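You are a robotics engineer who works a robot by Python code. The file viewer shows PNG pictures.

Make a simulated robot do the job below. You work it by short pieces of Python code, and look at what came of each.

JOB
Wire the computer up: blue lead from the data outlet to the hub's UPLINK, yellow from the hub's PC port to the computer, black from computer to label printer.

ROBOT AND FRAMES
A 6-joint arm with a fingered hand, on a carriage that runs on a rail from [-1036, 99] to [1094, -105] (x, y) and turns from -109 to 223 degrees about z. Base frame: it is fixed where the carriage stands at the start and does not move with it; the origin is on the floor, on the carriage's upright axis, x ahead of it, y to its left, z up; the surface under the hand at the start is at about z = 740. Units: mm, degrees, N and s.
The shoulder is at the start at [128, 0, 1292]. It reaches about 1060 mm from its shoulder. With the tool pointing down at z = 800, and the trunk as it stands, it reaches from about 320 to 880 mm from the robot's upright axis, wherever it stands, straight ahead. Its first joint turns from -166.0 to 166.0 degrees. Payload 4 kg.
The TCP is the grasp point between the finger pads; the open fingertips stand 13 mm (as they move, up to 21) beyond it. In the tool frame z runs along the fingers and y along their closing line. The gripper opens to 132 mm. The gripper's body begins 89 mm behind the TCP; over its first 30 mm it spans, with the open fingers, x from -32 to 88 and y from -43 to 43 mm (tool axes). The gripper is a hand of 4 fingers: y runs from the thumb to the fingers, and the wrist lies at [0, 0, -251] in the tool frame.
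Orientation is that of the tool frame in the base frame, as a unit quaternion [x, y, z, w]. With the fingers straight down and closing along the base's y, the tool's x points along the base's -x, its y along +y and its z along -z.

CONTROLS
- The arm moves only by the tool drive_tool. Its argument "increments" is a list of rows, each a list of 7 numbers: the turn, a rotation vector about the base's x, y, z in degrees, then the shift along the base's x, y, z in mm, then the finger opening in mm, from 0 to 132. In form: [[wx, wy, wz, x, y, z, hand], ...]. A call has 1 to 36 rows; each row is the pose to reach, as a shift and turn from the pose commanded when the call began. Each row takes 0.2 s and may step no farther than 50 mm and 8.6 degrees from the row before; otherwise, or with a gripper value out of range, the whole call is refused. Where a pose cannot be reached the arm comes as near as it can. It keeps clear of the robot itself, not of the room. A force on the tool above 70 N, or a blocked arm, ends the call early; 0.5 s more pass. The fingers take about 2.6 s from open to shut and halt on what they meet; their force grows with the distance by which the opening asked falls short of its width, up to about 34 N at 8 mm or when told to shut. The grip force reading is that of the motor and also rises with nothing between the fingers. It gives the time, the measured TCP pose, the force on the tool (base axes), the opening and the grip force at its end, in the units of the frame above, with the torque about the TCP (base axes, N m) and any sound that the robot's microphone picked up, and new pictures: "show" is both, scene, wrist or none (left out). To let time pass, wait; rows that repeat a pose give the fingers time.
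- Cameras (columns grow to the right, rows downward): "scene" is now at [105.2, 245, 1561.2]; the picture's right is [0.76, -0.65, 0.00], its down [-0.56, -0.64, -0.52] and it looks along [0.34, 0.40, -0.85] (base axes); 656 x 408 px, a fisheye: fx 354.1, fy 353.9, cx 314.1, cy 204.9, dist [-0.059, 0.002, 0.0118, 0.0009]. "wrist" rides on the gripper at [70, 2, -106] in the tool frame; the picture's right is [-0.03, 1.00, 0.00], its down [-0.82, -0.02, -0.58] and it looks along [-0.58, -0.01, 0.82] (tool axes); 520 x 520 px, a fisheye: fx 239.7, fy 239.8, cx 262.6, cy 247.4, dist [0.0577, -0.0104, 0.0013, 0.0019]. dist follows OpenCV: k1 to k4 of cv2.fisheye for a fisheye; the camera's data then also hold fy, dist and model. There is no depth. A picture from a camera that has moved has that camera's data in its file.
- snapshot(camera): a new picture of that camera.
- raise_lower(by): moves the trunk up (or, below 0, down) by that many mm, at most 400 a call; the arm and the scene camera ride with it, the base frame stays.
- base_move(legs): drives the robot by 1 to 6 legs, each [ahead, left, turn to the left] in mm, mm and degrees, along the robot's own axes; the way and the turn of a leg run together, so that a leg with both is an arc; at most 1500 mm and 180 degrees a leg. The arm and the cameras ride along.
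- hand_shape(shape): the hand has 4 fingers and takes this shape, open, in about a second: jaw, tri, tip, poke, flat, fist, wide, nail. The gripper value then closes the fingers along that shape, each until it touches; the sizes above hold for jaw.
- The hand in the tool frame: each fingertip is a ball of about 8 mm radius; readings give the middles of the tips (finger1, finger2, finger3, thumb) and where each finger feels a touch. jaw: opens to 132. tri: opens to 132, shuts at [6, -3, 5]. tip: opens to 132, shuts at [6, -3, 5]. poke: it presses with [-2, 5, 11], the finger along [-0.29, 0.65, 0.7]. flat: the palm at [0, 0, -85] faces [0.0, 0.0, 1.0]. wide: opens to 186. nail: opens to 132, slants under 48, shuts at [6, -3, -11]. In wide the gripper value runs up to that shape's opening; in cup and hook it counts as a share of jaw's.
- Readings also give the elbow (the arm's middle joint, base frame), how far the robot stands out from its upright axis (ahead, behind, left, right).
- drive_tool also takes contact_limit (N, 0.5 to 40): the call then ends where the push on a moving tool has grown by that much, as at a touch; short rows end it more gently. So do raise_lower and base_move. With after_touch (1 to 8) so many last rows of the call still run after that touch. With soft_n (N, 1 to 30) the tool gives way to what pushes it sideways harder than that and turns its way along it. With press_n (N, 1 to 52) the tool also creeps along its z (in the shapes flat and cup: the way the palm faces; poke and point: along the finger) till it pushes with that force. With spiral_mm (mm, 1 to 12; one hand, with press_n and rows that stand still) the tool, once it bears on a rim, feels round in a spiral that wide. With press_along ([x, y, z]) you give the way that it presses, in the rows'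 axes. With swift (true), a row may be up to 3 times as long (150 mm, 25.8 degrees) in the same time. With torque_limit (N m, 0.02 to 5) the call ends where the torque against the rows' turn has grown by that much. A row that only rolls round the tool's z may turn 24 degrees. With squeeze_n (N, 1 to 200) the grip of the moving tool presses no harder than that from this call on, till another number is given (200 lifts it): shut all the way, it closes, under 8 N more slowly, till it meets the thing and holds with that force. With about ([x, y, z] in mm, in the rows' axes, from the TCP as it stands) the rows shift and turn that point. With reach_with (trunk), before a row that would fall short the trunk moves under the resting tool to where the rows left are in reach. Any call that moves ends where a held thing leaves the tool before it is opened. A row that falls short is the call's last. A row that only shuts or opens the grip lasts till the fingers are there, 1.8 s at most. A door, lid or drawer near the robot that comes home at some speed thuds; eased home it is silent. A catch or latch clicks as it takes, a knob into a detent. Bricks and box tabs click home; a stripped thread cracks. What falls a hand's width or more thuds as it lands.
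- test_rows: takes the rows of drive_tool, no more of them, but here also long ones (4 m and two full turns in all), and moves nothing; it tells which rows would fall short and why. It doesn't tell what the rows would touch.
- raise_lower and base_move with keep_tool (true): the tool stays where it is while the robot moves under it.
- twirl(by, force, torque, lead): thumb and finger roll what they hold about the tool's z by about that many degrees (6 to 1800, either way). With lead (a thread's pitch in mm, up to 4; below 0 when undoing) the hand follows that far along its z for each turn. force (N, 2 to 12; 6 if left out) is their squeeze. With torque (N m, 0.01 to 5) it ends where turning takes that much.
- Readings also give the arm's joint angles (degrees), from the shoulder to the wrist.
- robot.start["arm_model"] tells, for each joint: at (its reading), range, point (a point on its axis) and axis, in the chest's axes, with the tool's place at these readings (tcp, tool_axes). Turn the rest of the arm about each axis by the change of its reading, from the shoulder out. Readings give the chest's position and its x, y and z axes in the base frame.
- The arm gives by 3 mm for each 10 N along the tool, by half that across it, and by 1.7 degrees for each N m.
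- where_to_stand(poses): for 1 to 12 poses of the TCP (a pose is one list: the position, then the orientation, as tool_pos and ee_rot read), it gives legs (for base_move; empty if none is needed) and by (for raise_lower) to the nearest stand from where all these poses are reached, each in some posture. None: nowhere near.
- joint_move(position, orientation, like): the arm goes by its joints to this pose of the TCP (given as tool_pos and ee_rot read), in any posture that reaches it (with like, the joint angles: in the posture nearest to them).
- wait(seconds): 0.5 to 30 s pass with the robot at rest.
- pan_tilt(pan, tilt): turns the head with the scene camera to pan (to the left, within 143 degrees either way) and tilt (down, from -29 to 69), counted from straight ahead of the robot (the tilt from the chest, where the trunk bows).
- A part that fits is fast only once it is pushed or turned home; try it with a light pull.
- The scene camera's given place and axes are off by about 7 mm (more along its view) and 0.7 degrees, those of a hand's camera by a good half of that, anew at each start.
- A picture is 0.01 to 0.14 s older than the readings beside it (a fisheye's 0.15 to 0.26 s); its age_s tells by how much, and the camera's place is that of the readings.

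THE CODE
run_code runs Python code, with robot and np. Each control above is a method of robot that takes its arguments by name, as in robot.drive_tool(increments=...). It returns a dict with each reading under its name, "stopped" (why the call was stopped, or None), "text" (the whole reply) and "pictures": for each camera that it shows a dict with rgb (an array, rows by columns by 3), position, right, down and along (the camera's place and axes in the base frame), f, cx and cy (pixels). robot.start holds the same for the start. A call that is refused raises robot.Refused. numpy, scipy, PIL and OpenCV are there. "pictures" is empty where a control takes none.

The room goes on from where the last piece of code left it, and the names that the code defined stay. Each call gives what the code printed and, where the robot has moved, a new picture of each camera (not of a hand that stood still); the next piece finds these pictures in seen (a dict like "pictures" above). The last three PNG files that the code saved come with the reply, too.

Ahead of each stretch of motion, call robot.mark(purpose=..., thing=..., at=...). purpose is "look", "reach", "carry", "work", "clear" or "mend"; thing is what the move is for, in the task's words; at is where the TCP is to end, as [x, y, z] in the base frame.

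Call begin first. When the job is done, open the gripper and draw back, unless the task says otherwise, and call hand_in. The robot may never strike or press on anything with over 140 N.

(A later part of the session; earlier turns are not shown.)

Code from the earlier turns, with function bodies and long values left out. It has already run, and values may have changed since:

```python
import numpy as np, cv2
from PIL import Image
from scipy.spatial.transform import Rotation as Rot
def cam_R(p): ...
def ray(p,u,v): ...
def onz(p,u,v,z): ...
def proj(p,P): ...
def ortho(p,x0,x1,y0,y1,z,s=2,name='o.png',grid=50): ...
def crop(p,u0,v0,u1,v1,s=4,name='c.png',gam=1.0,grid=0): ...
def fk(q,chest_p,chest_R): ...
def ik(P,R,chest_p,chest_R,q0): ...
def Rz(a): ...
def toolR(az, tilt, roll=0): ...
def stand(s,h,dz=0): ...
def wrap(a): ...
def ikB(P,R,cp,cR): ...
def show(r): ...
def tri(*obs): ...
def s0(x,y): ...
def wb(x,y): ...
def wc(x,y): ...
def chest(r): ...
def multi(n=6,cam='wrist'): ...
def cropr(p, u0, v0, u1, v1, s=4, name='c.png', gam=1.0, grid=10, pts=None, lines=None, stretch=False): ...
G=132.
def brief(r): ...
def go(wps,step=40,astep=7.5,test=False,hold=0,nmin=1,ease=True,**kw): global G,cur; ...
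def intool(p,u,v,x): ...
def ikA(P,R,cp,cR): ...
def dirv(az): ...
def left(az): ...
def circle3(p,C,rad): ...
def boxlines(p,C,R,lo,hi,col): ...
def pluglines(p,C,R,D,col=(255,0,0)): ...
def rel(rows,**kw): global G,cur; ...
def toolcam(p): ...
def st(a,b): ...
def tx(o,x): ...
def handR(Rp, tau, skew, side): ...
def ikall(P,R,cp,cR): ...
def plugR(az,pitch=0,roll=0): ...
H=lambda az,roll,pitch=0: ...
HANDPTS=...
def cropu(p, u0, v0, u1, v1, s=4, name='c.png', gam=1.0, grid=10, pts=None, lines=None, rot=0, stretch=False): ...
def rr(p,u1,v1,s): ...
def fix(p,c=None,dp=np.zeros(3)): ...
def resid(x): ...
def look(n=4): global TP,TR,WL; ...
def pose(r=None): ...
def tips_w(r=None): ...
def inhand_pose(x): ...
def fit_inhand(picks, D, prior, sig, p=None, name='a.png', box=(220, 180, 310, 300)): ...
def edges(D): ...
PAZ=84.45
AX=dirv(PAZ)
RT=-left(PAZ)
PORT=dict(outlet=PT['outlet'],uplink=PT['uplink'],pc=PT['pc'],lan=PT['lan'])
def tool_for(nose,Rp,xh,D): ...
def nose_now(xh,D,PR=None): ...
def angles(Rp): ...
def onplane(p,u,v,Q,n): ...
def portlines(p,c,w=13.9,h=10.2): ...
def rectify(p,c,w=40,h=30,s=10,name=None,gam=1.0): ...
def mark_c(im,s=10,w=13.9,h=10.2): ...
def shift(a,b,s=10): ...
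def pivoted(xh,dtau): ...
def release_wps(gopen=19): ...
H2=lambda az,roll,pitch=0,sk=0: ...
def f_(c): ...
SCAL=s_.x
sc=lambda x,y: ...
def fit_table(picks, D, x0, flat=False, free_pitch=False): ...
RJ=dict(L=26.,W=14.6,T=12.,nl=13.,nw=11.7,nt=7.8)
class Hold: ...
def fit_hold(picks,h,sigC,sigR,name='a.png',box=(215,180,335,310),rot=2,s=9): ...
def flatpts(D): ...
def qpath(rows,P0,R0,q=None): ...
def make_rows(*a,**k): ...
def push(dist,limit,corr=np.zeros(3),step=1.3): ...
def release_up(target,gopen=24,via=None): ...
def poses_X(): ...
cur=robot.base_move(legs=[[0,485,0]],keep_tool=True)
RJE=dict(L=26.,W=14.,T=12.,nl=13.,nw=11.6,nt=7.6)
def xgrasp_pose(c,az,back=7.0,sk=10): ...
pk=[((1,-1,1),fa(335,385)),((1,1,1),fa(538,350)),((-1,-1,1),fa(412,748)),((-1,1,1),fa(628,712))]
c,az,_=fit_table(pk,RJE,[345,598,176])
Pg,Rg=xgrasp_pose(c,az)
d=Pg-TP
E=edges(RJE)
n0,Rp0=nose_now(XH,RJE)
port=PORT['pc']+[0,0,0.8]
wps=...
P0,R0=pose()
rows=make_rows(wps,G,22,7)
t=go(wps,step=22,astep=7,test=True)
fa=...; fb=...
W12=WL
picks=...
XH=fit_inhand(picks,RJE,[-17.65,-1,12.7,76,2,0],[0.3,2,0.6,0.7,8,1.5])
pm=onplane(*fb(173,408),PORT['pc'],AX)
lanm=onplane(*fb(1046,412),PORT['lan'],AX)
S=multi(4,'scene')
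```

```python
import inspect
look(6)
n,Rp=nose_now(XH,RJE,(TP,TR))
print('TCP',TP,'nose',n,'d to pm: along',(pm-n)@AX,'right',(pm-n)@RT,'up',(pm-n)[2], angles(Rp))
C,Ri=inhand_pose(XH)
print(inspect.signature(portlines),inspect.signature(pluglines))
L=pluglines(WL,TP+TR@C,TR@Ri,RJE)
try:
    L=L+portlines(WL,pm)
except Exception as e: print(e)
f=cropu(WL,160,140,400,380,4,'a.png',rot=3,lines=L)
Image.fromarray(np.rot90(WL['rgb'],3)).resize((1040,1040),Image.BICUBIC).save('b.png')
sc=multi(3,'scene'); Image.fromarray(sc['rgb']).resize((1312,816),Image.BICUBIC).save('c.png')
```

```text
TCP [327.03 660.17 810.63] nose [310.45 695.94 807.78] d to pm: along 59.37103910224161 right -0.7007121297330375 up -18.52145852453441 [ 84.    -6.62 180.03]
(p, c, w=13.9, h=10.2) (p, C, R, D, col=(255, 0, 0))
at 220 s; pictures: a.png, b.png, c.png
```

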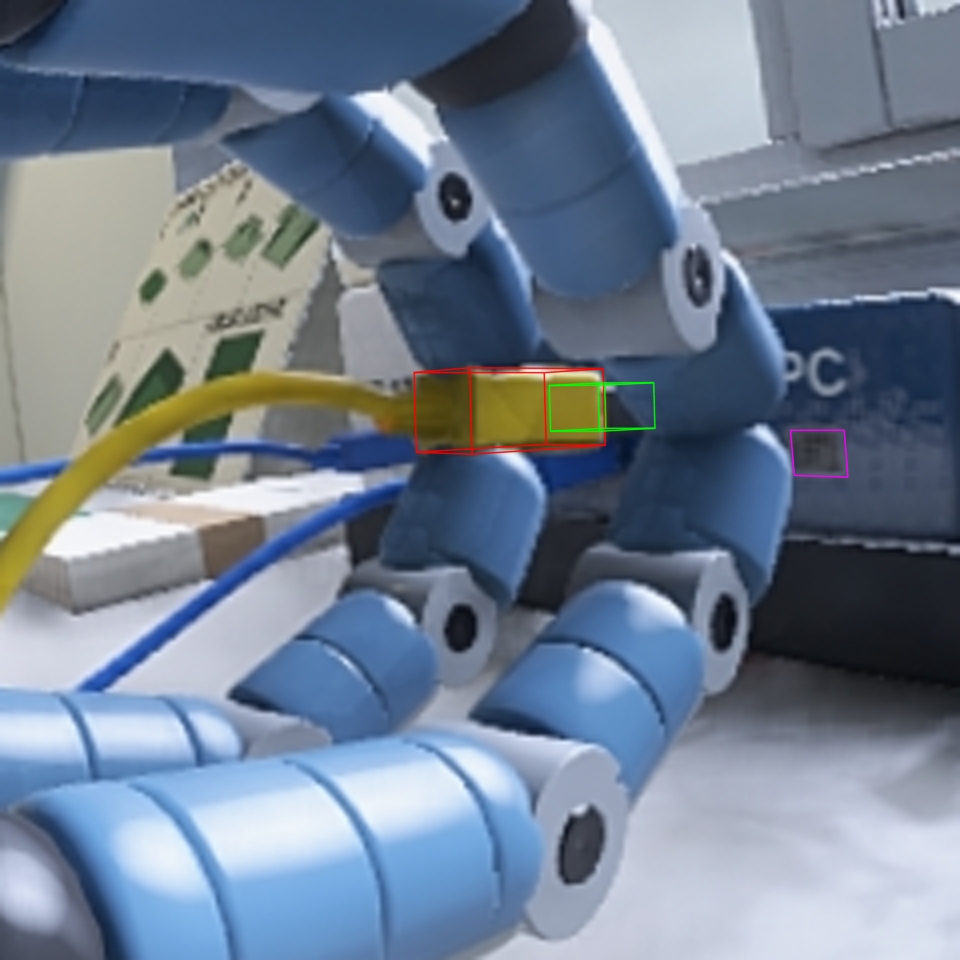

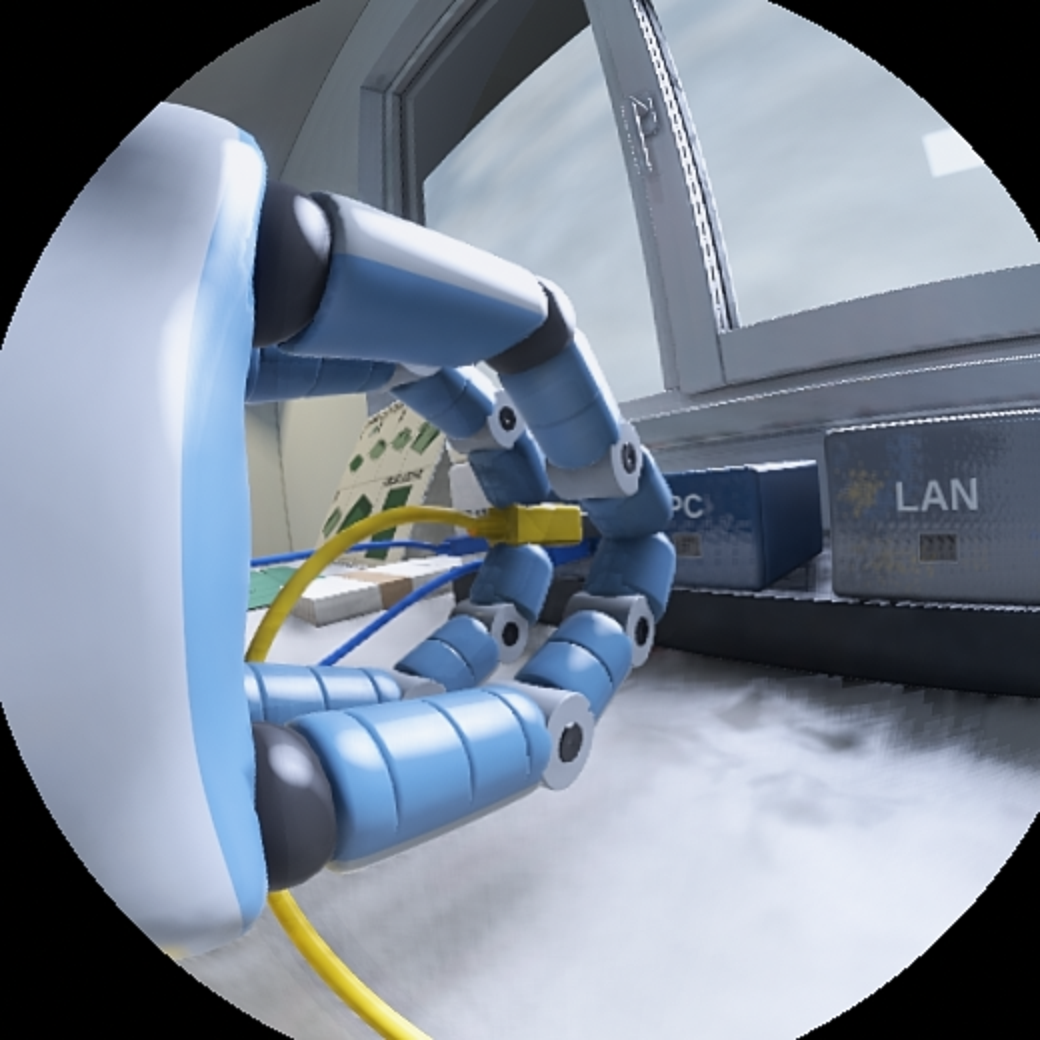

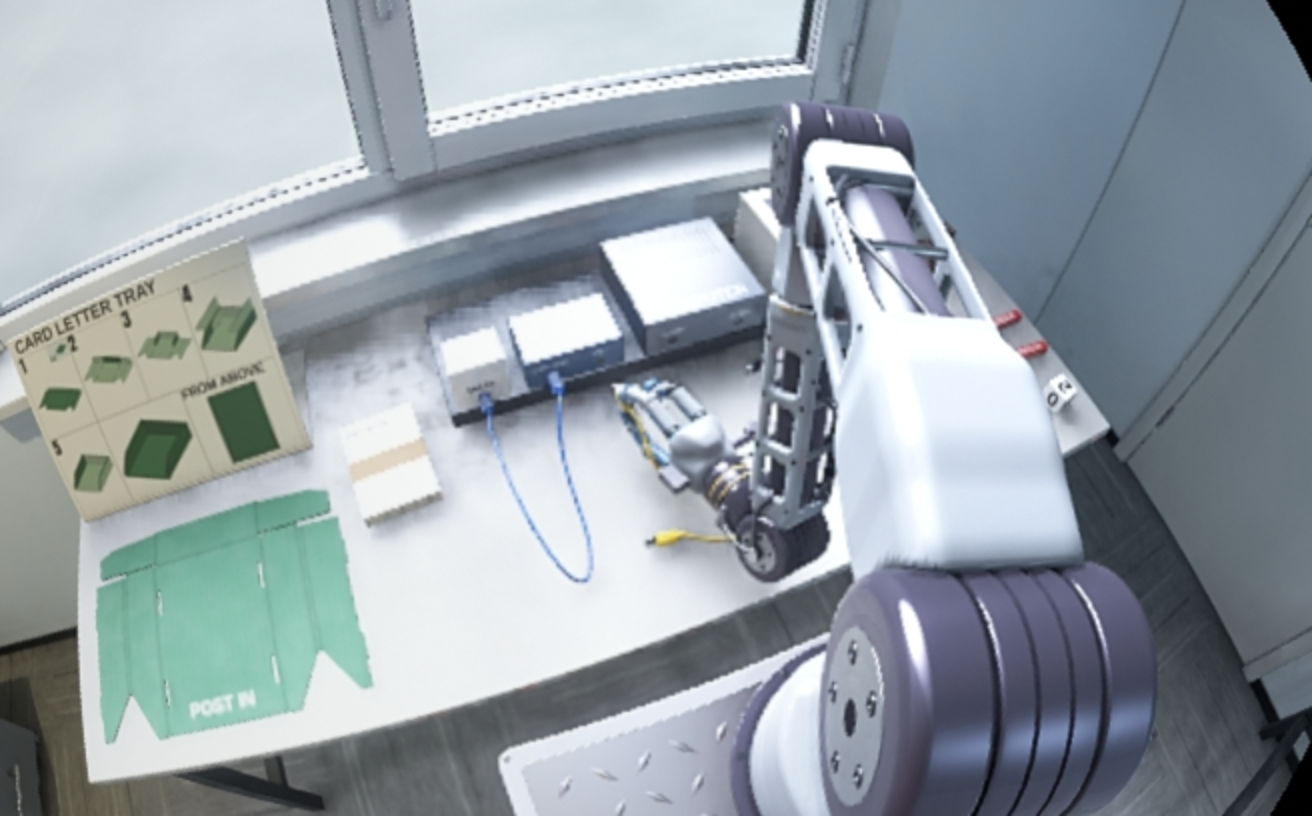

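```python
print(HANDPTS if len(HANDPTS)<40 else np.shape(HANDPTS))
for pit in (-2,-3.5,-5):
    P1,R1=tool_for(pm-AX*5,plugR(PAZ,pit,180),XH,RJE)
    pts=P1+np.array(HANDPTS)@R1.T
    print(pit,P1,'lowest',pts[:,2].min(),'tool y',R1[:,1],'tool z',R1[:,2])
print(cur['text'])
```

```text
[[ -35.  -50.  -45.]
 [ -35.  -50.  -89.]
 [ -35.  -50. -138.]
 [ -35.   50.  -45.]
 [ -35.   50.  -89.]
 [ -35.   50. -138.]
 [  35.  -50.  -45.]
 [  35.  -50.  -89.]
 [  35.  -50. -138.]
 [  35.   50.  -45.]
 [  35.   50.  -89.]
 [  35.   50. -138.]
 [ -26.  -25.   13.]
 [ -26.   25.   13.]
 [  26.  -25.   13.]
 [  26.   25.   13.]
 [  88.  -20.  -89.]
 [  88.  -20. -125.]
 [  88.   20.  -89.]
 [  88.   20. -125.]
 [ -45.  -45. -251.]
 [ -45.   45. -251.]
 [  45.  -45. -251.]
 [  45.   45. -251.]]
-2 [331.86 714.37 789.38] lowest 741.4821819861812 tool y [-0.   -0.05 -1.  ] tool z [-0.16  0.99 -0.05]
-3.5 [331.86 714.38 790.27] lowest 743.3659756885941 tool y [-0.   -0.08 -1.  ] tool z [-0.16  0.98 -0.08]
-5 [331.86 714.42 791.16] lowest 745.2812207906137 tool y [-0.01 -0.11 -0.99] tool z [-0.16  0.98 -0.1 ]
time: 209.8
tool_pos: [326.2, 661.8, 810.6]
ee_rot: [0.75, 0.044, -0.061, -0.657]
wrist_force: [1.3, 0.7, -0.4]
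mean force: [0.27, -0.12, 0.06]
wrist_torque: [0.01, -0.02, -0.02]
finger_gap: 0.3
finger_force: 34.4
shape: tip
fingertips: [[18.4, 6.6, 4.9], [-17.7, 8.9, 3.4], [-18.3, -11.6, 4.4], [18.2, -3.4, 4.9]]
touch: [-, [-17.6, 5.0, 3.1], [-17.9, -7.6, 4.1], -]
joint angles: [22.9, 88.9, 0.0, 122.2, 140.4, 107.0, -17.6]
elbow: [441.3, 551.9, 1185.5]
joints allow a turn about the tool's z of: [190.0, -150.0]
trunk travel left (down, up): [-532.0, 96.0]
robot x, y, heading: [210.6, -20.6, 83.9]
stands out: [711.0, 300.0, 1484.0, 1124.0]
chest position: [235.6, 181.9, 1217.3]
chest axes: [[0.1098, 0.994, 0.0], [-0.994, 0.1098, 0.0], [0.0, 0.0, 1.0]]
head pan, tilt: [-19.9, 54.0]
at 220 s; pictures: none, as the robot has not moved
```

```python
P1,R1=tool_for(pm-AX*5.5+[0,0,0.8],plugR(PAZ,-3.5,180),XH,RJE)
robot.mark(purpose='carry',thing="yellow lead's plug to the hub's PC port",at=[float(x) for x in P1+AX*18])
go([(P1-AX*22+[0,0,5],R1,G),(P1,R1,G)],step=12,hold=1)
def status(pt,ref,Wref,D,xh,name='a.png',w=60,h=44,box=(180,160,360,340)):
    look(5)
    n,Rp=nose_now(xh,D,(TP,TR))
    dx,dz,sc=shift(rectify(Wref,ref,w,h),rectify(WL,ref,w,h,name='r.png'))
    p2=pt+RT*dx+np.array([0,0,dz])
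    print('odometry',dx,dz,sc,'| port-nose: along %.2f right %.2f up %.2f'%((p2-n)@AX,(p2-n)@RT,(p2-n)[2]),angles(Rp))
    C,Ri=inhand_pose(xh)
    cropu(WL,*box,5,name,rot=3,lines=pluglines(WL,TP+TR@C,TR@Ri,D)+portlines(WL,p2))
    return p2,n
p2,n=status(pm,PORT['lan']+[0,0,6],W12,RJE,XH)
Image.fromarray(np.rot90(WL['rgb'],3)).resize((1040,1040),Image.BICUBIC).save('b.png')
```

```text
stopped: None | time: 221.8 | tool_pos: [331.3, 712.3, 790.5] | ee_rot: [0.735, 0.051, -0.058, -0.674] | wrist_force: [-0.1, -0.3, -0.3] | wrist_torque: [-0.02, -0.01, 0.03] | finger_gap: 0.3 | finger_force: 34.4 | joint angles: [19.2, 90.5, 0.0, 112.5, 144.4, 104.1, -12.3]
  * touch [None, [-18.0, 5.4, 2.8], [-18.9, -8.6, 4.0], None]
  * joints allow a turn about the tool's z of [180.0, -160.0]
  tips [[18.4, 6.6, 4.9], [-17.7, 8.9, 3.4], [-18.3, -11.6, 4.4], [18.2, -3.4, 4.9]]
odometry -0.5 -0.2 0.83 | port-nose: along 6.57 right 0.56 up -0.88 [ 84.3   -3.77 179.84]
at 223 s; pictures: scene, wrist, r.png, a.png, b.png
```

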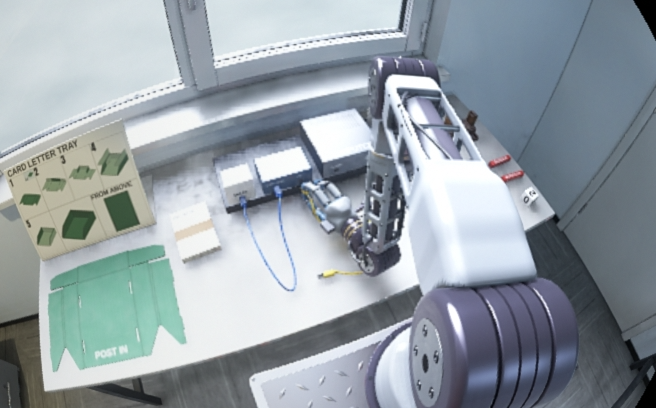

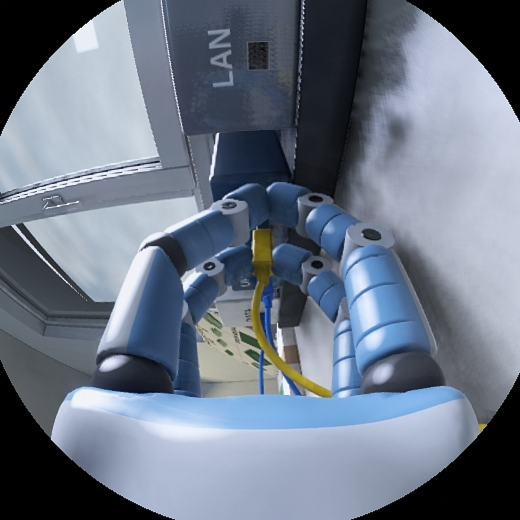

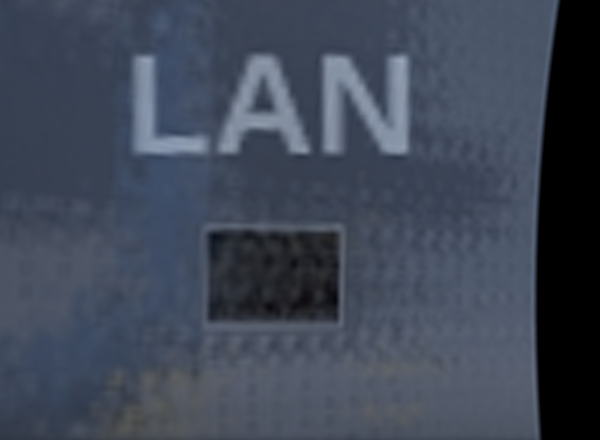

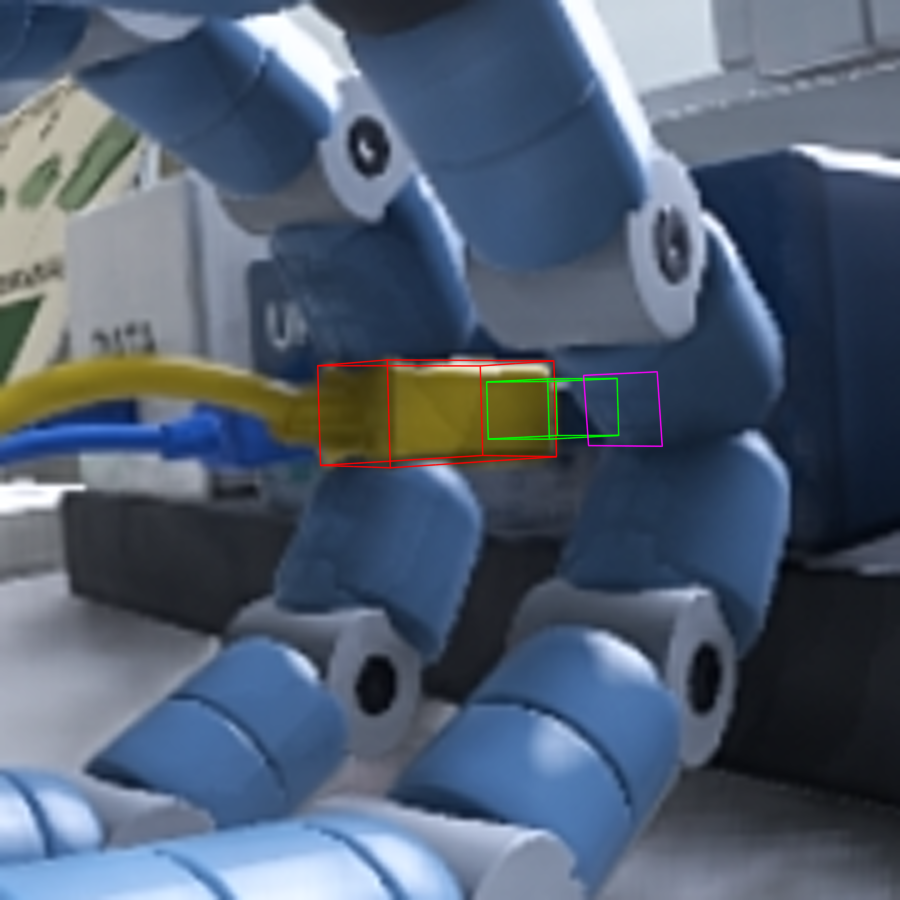

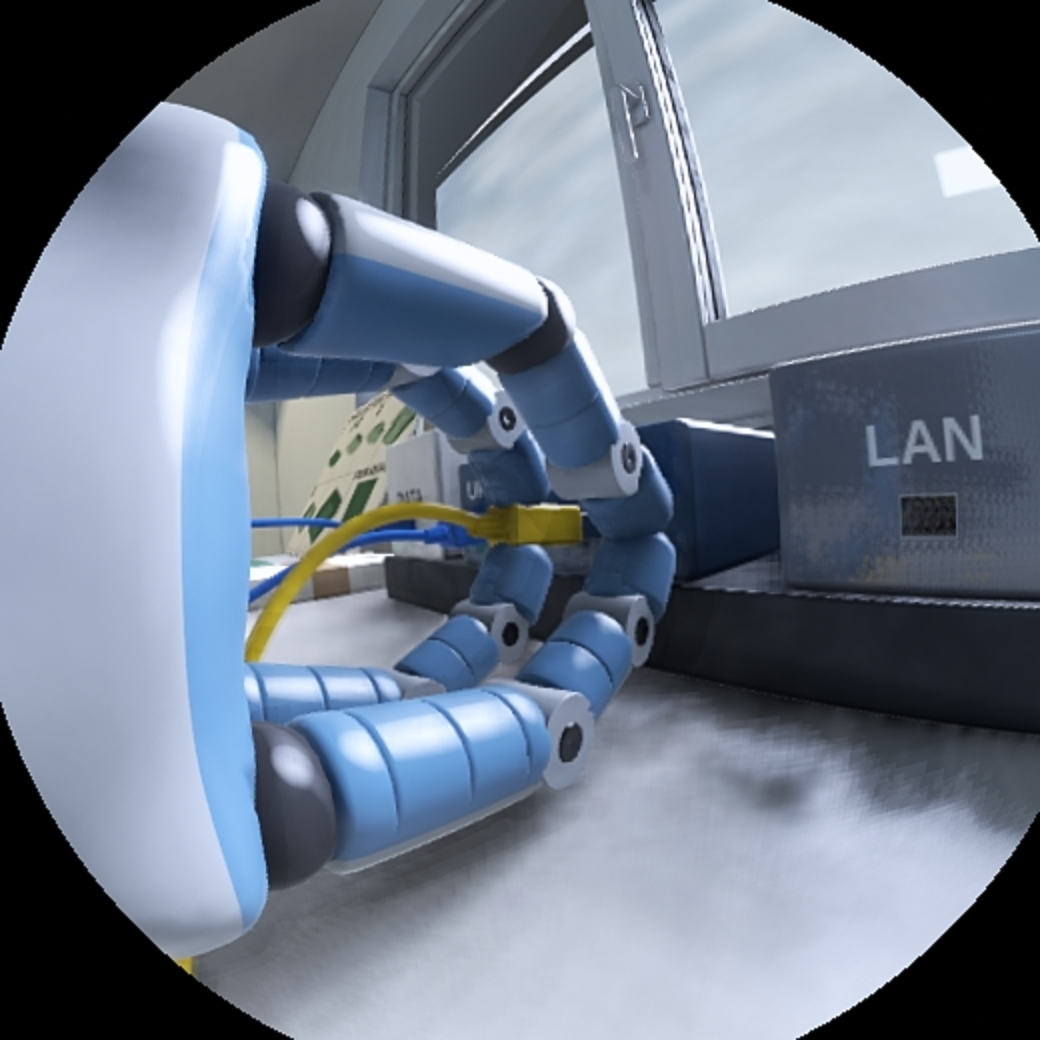

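```python
W13=WL; T13=(TP.copy(),TR.copy()); p13=p2.copy()
P,R=pose()
robot.mark(purpose='work',thing="push the yellow plug into the hub's PC port",at=[float(x) for x in P+AX*20])
r=push(23,15,corr=RT*0.5+np.array([0,0,-0.8]))
print(r['text'][:400])
look(5); n,Rp=nose_now(XH,RJE,(TP,TR)); print('depth',(n-p13)@AX,'right',(n-p13)@RT,'up',(n-p13)[2],angles(Rp))
C,Ri=inhand_pose(XH)
cropu(WL,190,170,350,330,6,'a.png',rot=3,lines=pluglines(WL,TP+TR@C,TR@Ri,RJE)+portlines(WL,p13),gam=0.8)
cropu(WL,190,170,350,330,6,'b.png',rot=3,gam=0.7);
```

```text
stopped: None | time: 229.8 | tool_pos: [332.2, 732.8, 788.7] | ee_rot: [0.733, 0.053, -0.061, -0.675] | wrist_force: [-2.8, -10.0, 2.1] | wrist_torque: [0.11, 0.01, 0.17] | finger_gap: 0.7 | finger_force: 33.7 | joint angles: [18.4, 90.1, 0.0, 109.9, 145.3, 101.8, -10.2]
  * touch [None, [-17.5, 5.2, 2.6], [-18.5, -8.4, 3.7], None]
  * joints allow a turn about the tool's z of [180.0, -160.0]
  * heard snap
  tips [[18.4, 6.6, 4.9], [-17.7, 8.9, 3.4], [-18.7, -12.2, 3.5], [18.2, -3.4, 4.9]]
time: 229.8
tool_pos: [332.2, 732.8, 788.7]
ee_rot: [0.733, 0.053, -0.061, -0.675]
wrist_force: [-2.8, -10.0, 2.1]
wrist_torque: [0.11, 0.01, 0.17]
finger_gap: 0.7
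finger_force: 33.7
shape: tip
fingertips: [[18.4, 6.6, 4.9], [-17.7, 8.9, 3.4], [-18.7, -12.2, 3.5], [18.2, -3.4, 4.9]]
touch: [-, [-17.5, 5.2, 2.6], [-18.5, -8.4, 3.7], -]
joint angles: [18.4, 90.1, 0.0, 109.9, 145.3, 101.8, -10.2]
elb
depth 12.488255360722285 right -0.740614896489825 up 0.5581269234209003 [ 84.76  -3.78 179.95]
at 230 s; pictures: scene, wrist, a.png, b.png
```

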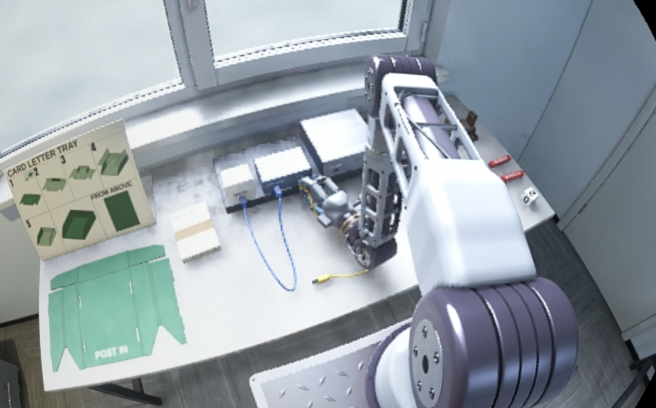

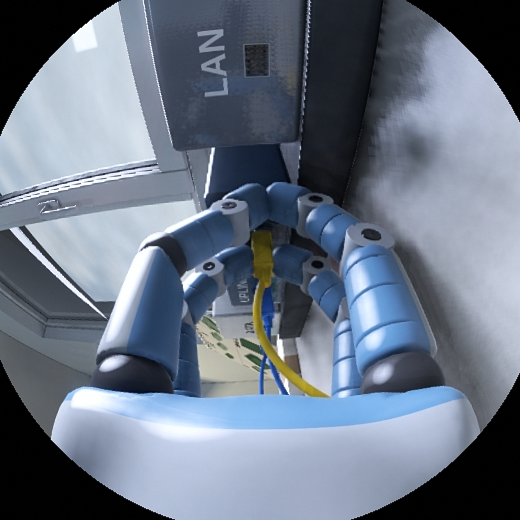

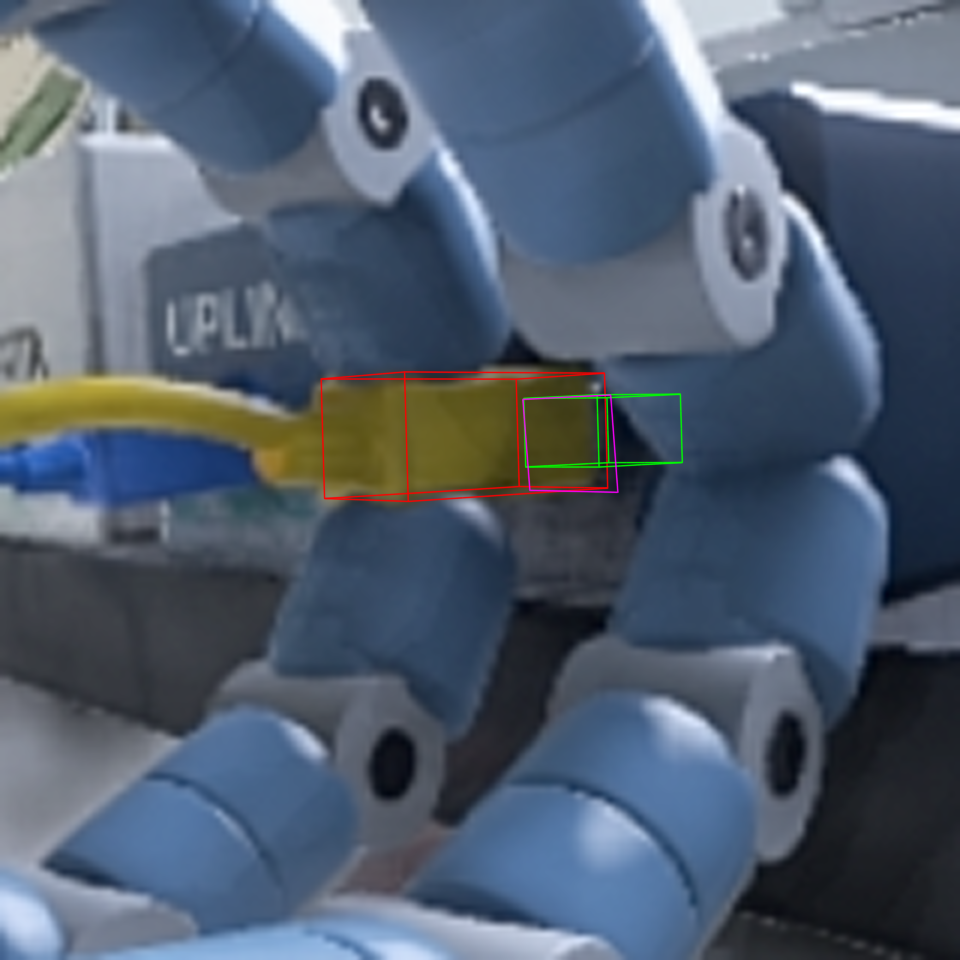

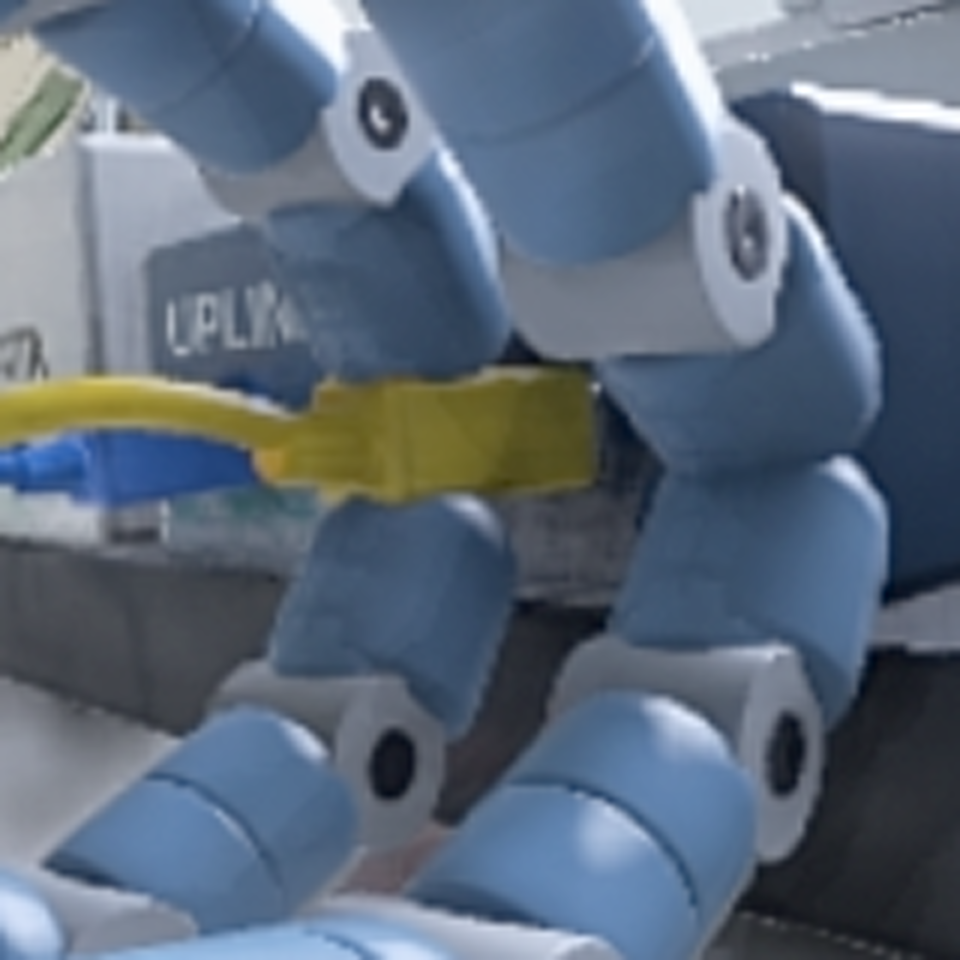

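```python
P,R=pose()
robot.mark(purpose='work',thing="try the yellow plug with a light pull",at=[float(x) for x in P-AX*3])
rel([[0,0,0,*(-AX*d),G] for d in (2,4,5.5,6.3,6.3,6.3)])
print(cur.get('mean force'))
look(3); n,Rp=nose_now(XH,RJE,(TP,TR)); print('depth',(n-p13)@AX)
sc=fix(multi(6,'scene'),SCAL)
f=cropu(sc,290,230,400,310,9,'a.png')
```

```text
stopped: None | time: 231.1 | tool_pos: [332.1, 729.8, 789.9] | ee_rot: [0.735, 0.051, -0.057, -0.674] | wrist_force: [1.1, 1.8, 0.6] | wrist_torque: [0.05, 0.0, -0.01] | finger_gap: 0.6 | finger_force: 33.5 | joint angles: [18.1, 90.1, 0.0, 110.3, 145.9, 102.3, -10.4]
  * mean force [0.17, 1.75, -0.03]
  * touch [None, [-18.0, 5.2, 3.0], [-18.3, -7.3, 3.9], None]
  * joints allow a turn about the tool's z of [180.0, -160.0]
  tips [[18.4, 6.6, 4.9], [-17.9, 10.7, 4.4], [-18.7, -12.2, 3.5], [18.2, -3.4, 4.9]]
[0.17, 1.75, -0.03]
depth 12.190376750215774
at 231 s; pictures: scene, wrist, a.png
```

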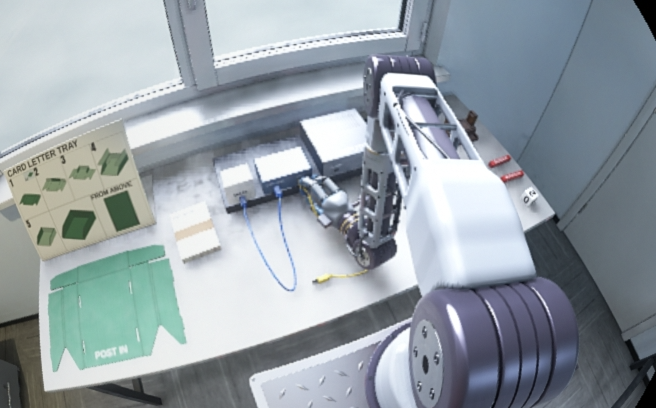

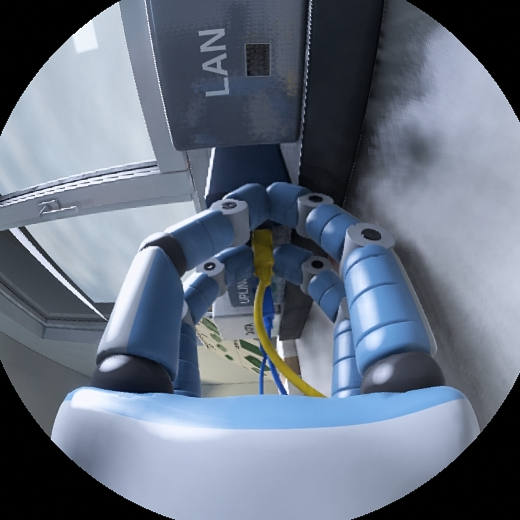

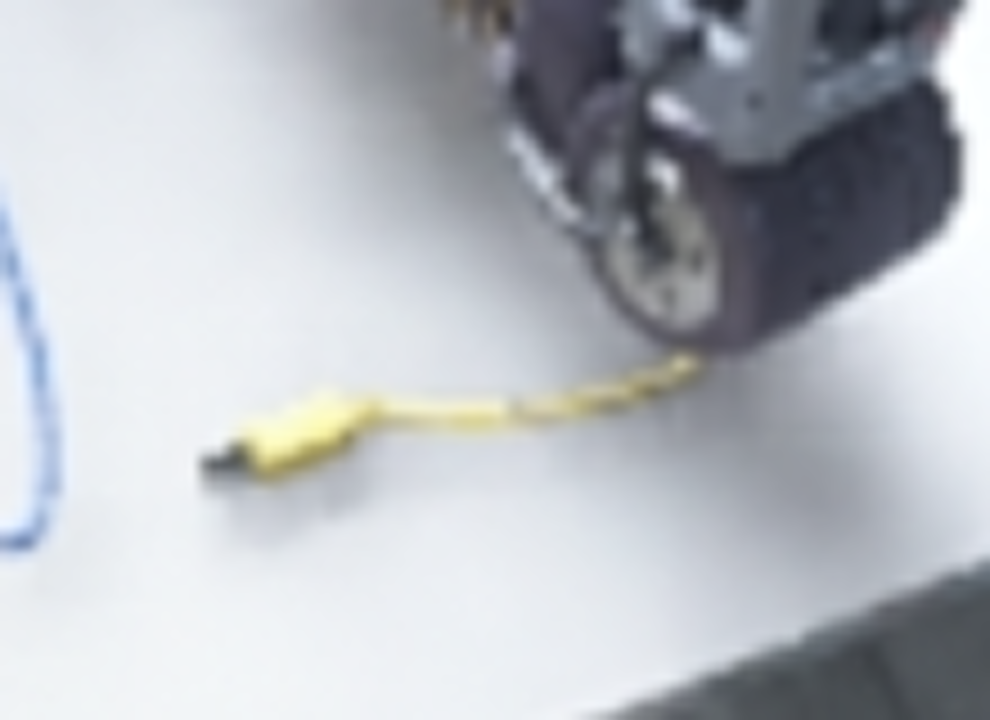

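```python
for nm,xy in (('nose',(203,466)),('bootfront',(250,458)),('bootrear',(340,418)),('relief',(378,408)),('cab',(500,415)),('cab2',(690,368))):
    q=f(*xy); print(nm,onz(*q,747),onz(*q,760))
c0=onz(*f(295,438),747); print(c0)
Pg,Rg=xgrasp_pose(c0,195); print(Pg,Rg)
```

```text
(p, u, v, z)
nose [225.33 501.6  747.  ] [222.73 496.44 760.  ]
bootfront [237.02 498.25 747.  ] [234.22 493.15 760.  ]
bootrear [262.75 497.96 747.  ] [259.49 492.87 760.  ]
relief [272.78 496.05 747.  ] [269.35 490.99 760.  ]
cab [299.76 479.87 747.  ] [295.85 475.1  760.  ]
cab2 [350.48 468.56 747.  ] [345.69 463.98 760.  ]
[249.85 498.12 747.  ]
[256.91 499.96 767.63] [[-0.24 -0.09 -0.97]
 [-0.02  1.   -0.08]
 [ 0.97  0.   -0.24]]
at 231 s; pictures: none, as the robot has not moved
```

```python
P,R,wp=release_wps()
Pg,Rg=xgrasp_pose(c0,183)
Ppre=Pg+np.array([35,0,55])
slerp=lambda A,B,t: Rot.from_rotvec(t*Rot.from_matrix(B@A.T).as_rotvec()).as_matrix()@A
wp2=[(P+RT*38-AX*45+[0,0,55],R,20),(np.array([335,590,875.]),slerp(R,Rg,0.5),22),(Ppre,Rg,24)]
rows=[[0,0,0,*(wp[0][0]-P),12],[0,0,0,*(wp[1][0]-P),19],[0,0,0,*(wp[2][0]-P),19],[0,0,0,*(wp[3][0]-P),19]]
more=make_rows([wp[3]]+wp2,19,step=32,astep=7.5,start=(P,R),ease=False)
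more=[r_ for r_ in more if r_[5]>16]
rows=[[float(x) for x in r_] for r_ in rows+more+[more[-1]]]
print(len(rows)); print(np.round(np.array(rows),1))
print(robot.test_rows(increments=rows)['text'])
print(qpath(rows,P,R)[::2])
for r_ in rows[::2]:
    R_=Rot.from_rotvec(r_[:3],degrees=True).as_matrix()@R; pts=P+r_[3:6]+HANDPTS@R_.T; print(np.round(pts[:,2].min(),1),end=' ')
```

```text
23
[[   0.     0.     0.     0.1    1.     0.8   12. ]
 [   0.     0.     0.     0.     0.5    1.8   19. ]
 [   0.     0.     0.    13.2   -9.3    3.    19. ]
 [   0.     0.     0.    27.4  -27.8   12.    19. ]
 [   0.     0.     0.    30.3  -37.7   32.6   19.5]
 [   0.9   -1.     1.    32.6  -51.    55.8   20.1]
 [   4.9   -5.5    5.4   28.7  -62.4   59.4   20.3]
 [   8.9  -10.1    9.8   24.8  -73.9   63.1   20.5]
 [  12.9  -14.6   14.2   20.8  -85.4   66.7   20.8]
 [  16.9  -19.2   18.6   16.9  -96.8   70.4   21. ]
 [  20.9  -23.7   23.    13.  -108.3   74.    21.3]
 [  24.9  -28.2   27.5    9.1 -119.8   77.7   21.5]
 [  28.9  -32.8   31.9    5.1 -131.2   81.3   21.8]
 [  32.9  -37.3   36.3    1.1 -142.7   83.9   22. ]
 [  36.9  -41.9   40.7   -4.2 -154.    77.4   22.3]
 [  40.9  -46.4   45.1   -9.5 -165.3   71.    22.5]
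 [  44.9  -50.9   49.5  -14.8 -176.6   64.5   22.8]
 [  48.9  -55.5   53.9  -20.1 -187.9   58.1   23. ]
 [  52.9  -60.    58.4  -25.4 -199.1   51.6   23.3]
 [  56.9  -64.6   62.8  -30.6 -210.4   45.1   23.5]
 [  60.9  -69.1   67.2  -35.9 -221.7   38.7   23.8]
 [  64.9  -73.7   71.6  -41.2 -233.    32.2   24. ]
 [  64.9  -73.7   71.6  -41.2 -233.    32.2   24. ]]
every row is in reach
fingertips at the last pose, as now bent (base frame): [[283.0, 504.0, 838.0], [294.0, 507.0, 803.0], [292.0, 485.0, 804.0], [283.0, 495.0, 838.0]]
[[ 17.99  89.75 110.35 146.06 102.   -10.27   0.  ]
 [ 20.8   89.58 111.1  143.18 101.91 -11.43   0.  ]
 [ 25.98  86.27 117.19 137.67 102.8  -14.77   0.  ]
 [ 31.28  85.09 119.31 126.23 103.82 -25.03   0.  ]
 [ 36.61  86.38 116.12 111.05 102.31 -37.68   0.  ]
 [ 40.49  86.34 113.07  97.52  99.41 -47.87   0.  ]
 [ 42.86  85.12 110.67  85.71  96.15 -56.55   0.  ]
 [ 43.74  84.35 108.04  75.59  92.6  -64.81   0.  ]
 [ 43.49  83.8  105.89  67.04  88.28 -73.28   0.  ]
 [ 42.47  82.32 105.62  59.97  82.71 -82.08   0.  ]
 [ 40.85  80.03 107.31  54.57  75.56 -91.32   0.  ]
 [ 39.84  78.65 108.88  52.59  71.33 -96.16   0.  ]]
744.6 746.8 776.5 797.6 785.5 775.8 777.8 780.6 785.9 798.0 798.6 794.3
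at 231 s; pictures: scene, wrist
```

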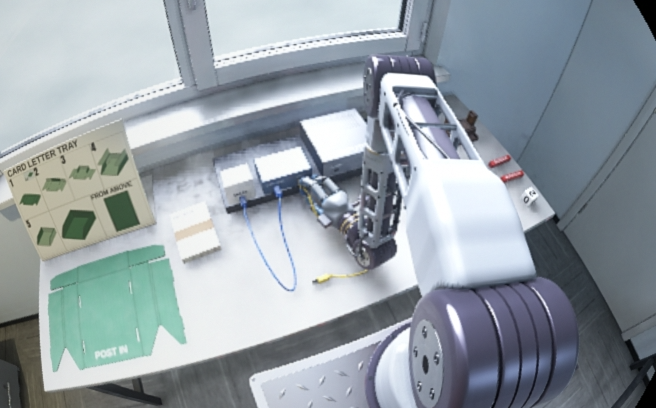

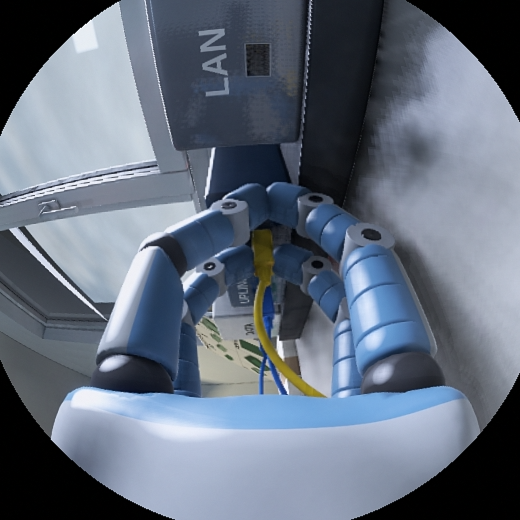

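```python
robot.mark(purpose='clear',thing="yellow plug in the hub's PC port",at=[float(x) for x in P+rows[5][3:6]])
first=rows[:6]
rel(first)
robot.mark(purpose='reach',thing="the yellow lead's second plug",at=[float(x) for x in Ppre])
go(wp2[1:],step=34,hold=1)
look(6)
sc=fix(multi(6,'scene'),SCAL)
Image.fromarray(WL['rgb']).resize((1040,1040),Image.BICUBIC).save('b.png')
cropu(sc,220,130,440,320,5,'a.png');
```

```text
stopped: None | time: 232.8 | tool_pos: [365.7, 680.1, 845.7] | ee_rot: [0.727, 0.061, -0.058, -0.681] | wrist_force: [0.4, 0.4, -0.1] | wrist_torque: [-0.01, -0.01, 0.04] | finger_gap: 20.4 | finger_force: 0.1 | joint angles: [28.4, 84.2, 0.0, 120.7, 134.0, 103.9, -17.7]
  * joints allow a turn about the tool's z of [190.0, -150.0]
  tips [[18.4, 16.8, 4.8], [-18.4, 18.2, 4.1], [-18.0, -18.5, 4.5], [17.9, -18.4, 5.1]]
stopped: None | time: 237.0 | tool_pos: [292.8, 496.7, 821.6] | ee_rot: [0.048, 0.786, 0.041, -0.615] | wrist_force: [0.5, 0.4, 0.2] | wrist_torque: [0.0, 0.01, 0.0] | finger_gap: 23.9 | finger_force: 0.0 | joint angles: [40.2, 79.0, 0.0, 108.7, 52.5, 71.3, -96.5]
  * joints allow a turn about the tool's z of [260.0, -70.0]
  tips [[18.2, 21.1, 4.7], [-17.9, 19.8, 5.0], [-17.8, -20.0, 5.1], [18.0, -20.6, 5.8]]
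at 237 s; pictures: scene, wrist, b.png, a.png
```

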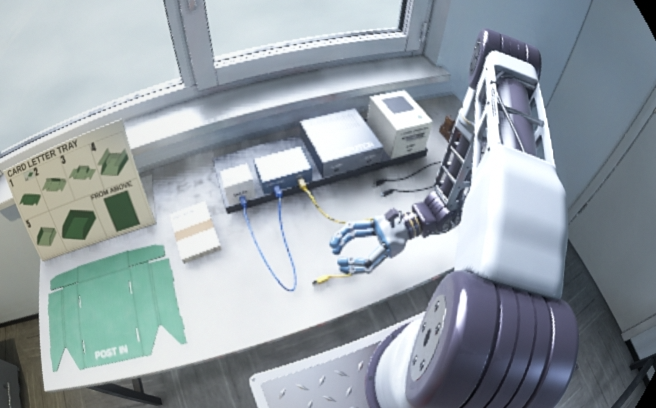

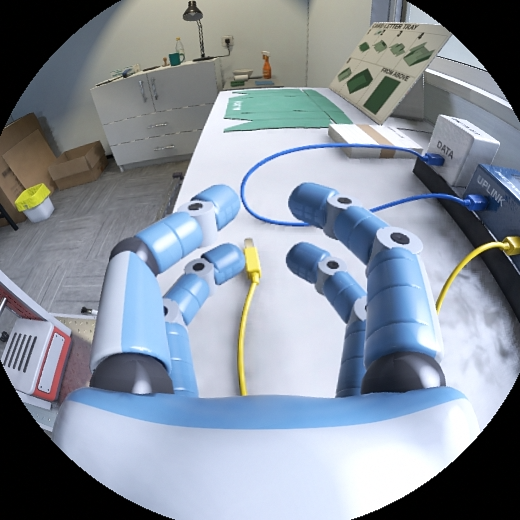

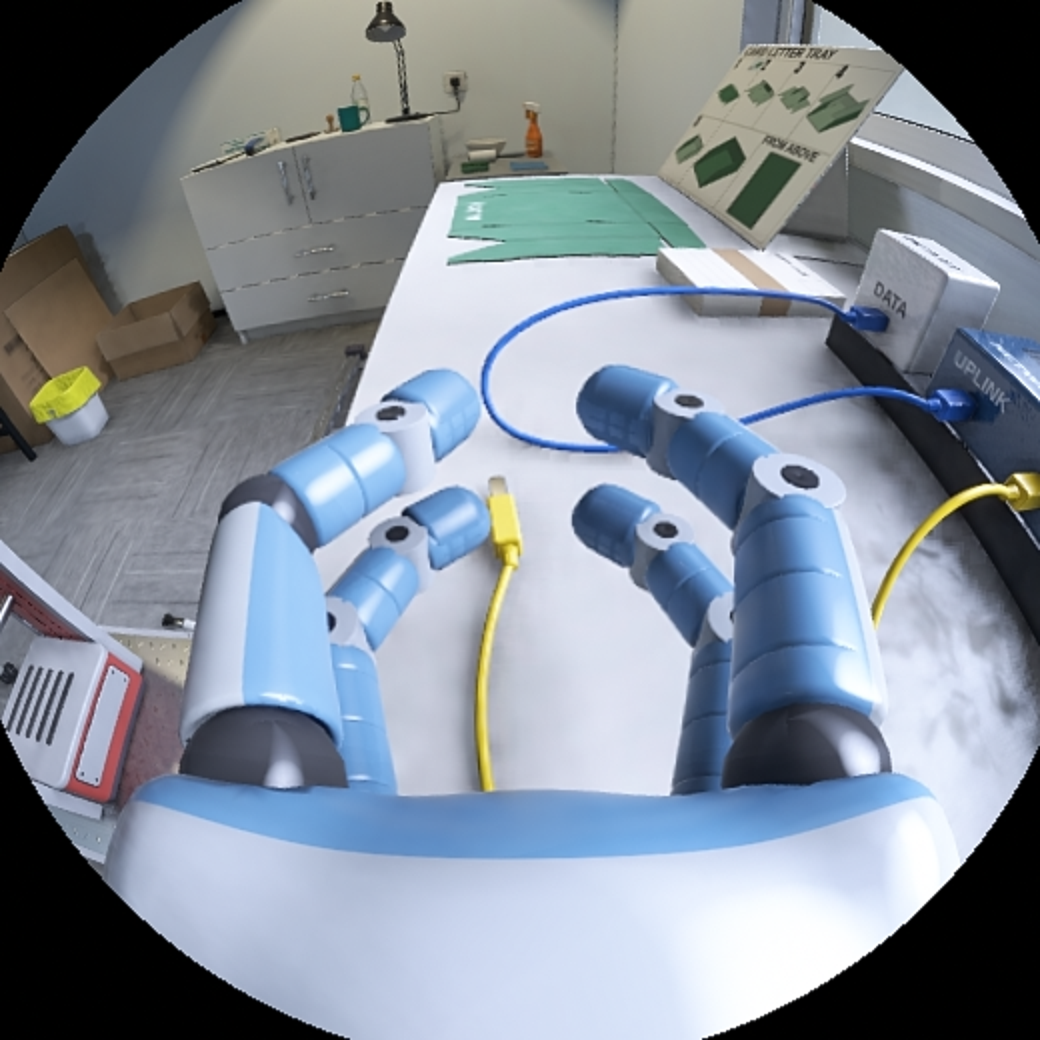

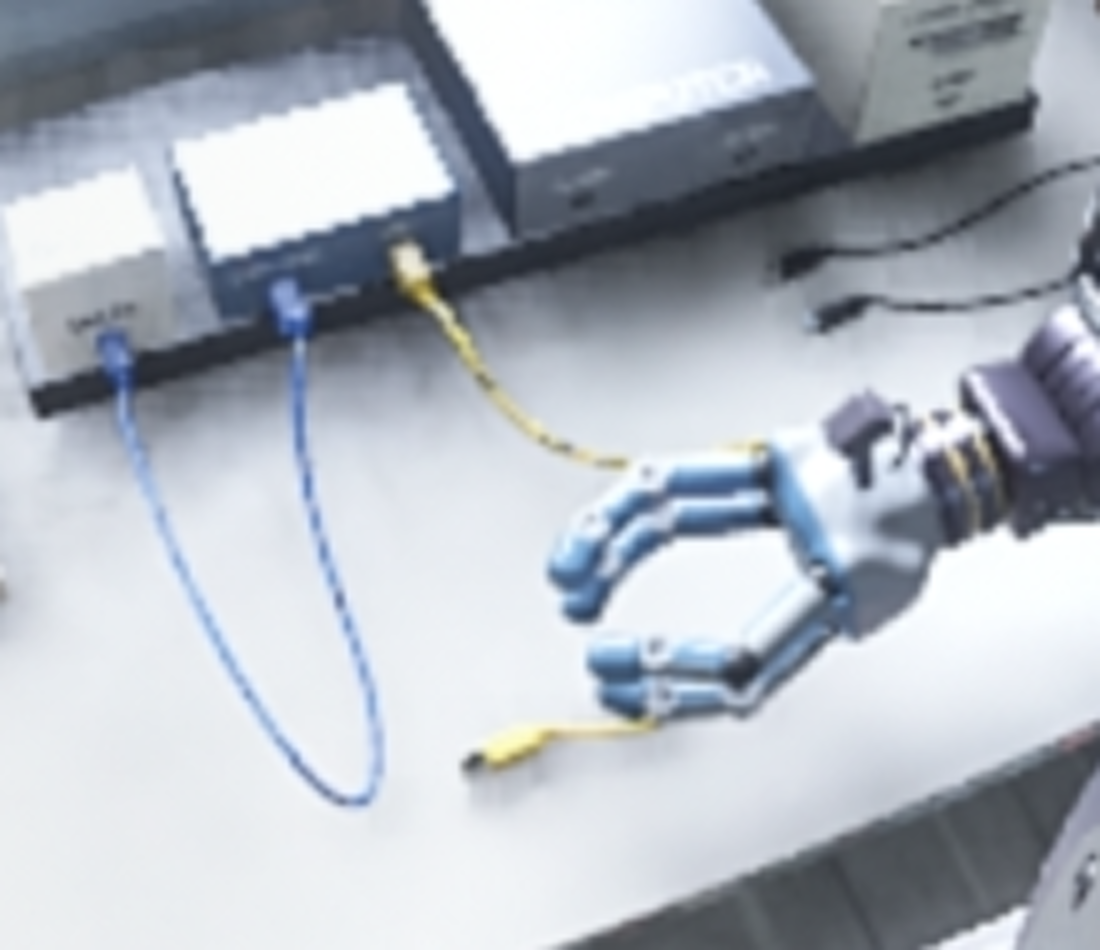

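```python
W14=WL; S14=sc
print(RJ,RJE)
fw=cropu(WL,225,228,285,298,14,'a.png',gam=1.6)
fs=cropu(sc,305,265,345,295,24,'b.png',gam=1.5)
```

```text
{'L': 26.0, 'W': 14.6, 'T': 12.0, 'nl': 13.0, 'nw': 11.7, 'nt': 7.8} {'L': 26.0, 'W': 14.0, 'T': 12.0, 'nl': 13.0, 'nw': 11.6, 'nt': 7.6}
at 237 s; pictures: a.png, b.png
```

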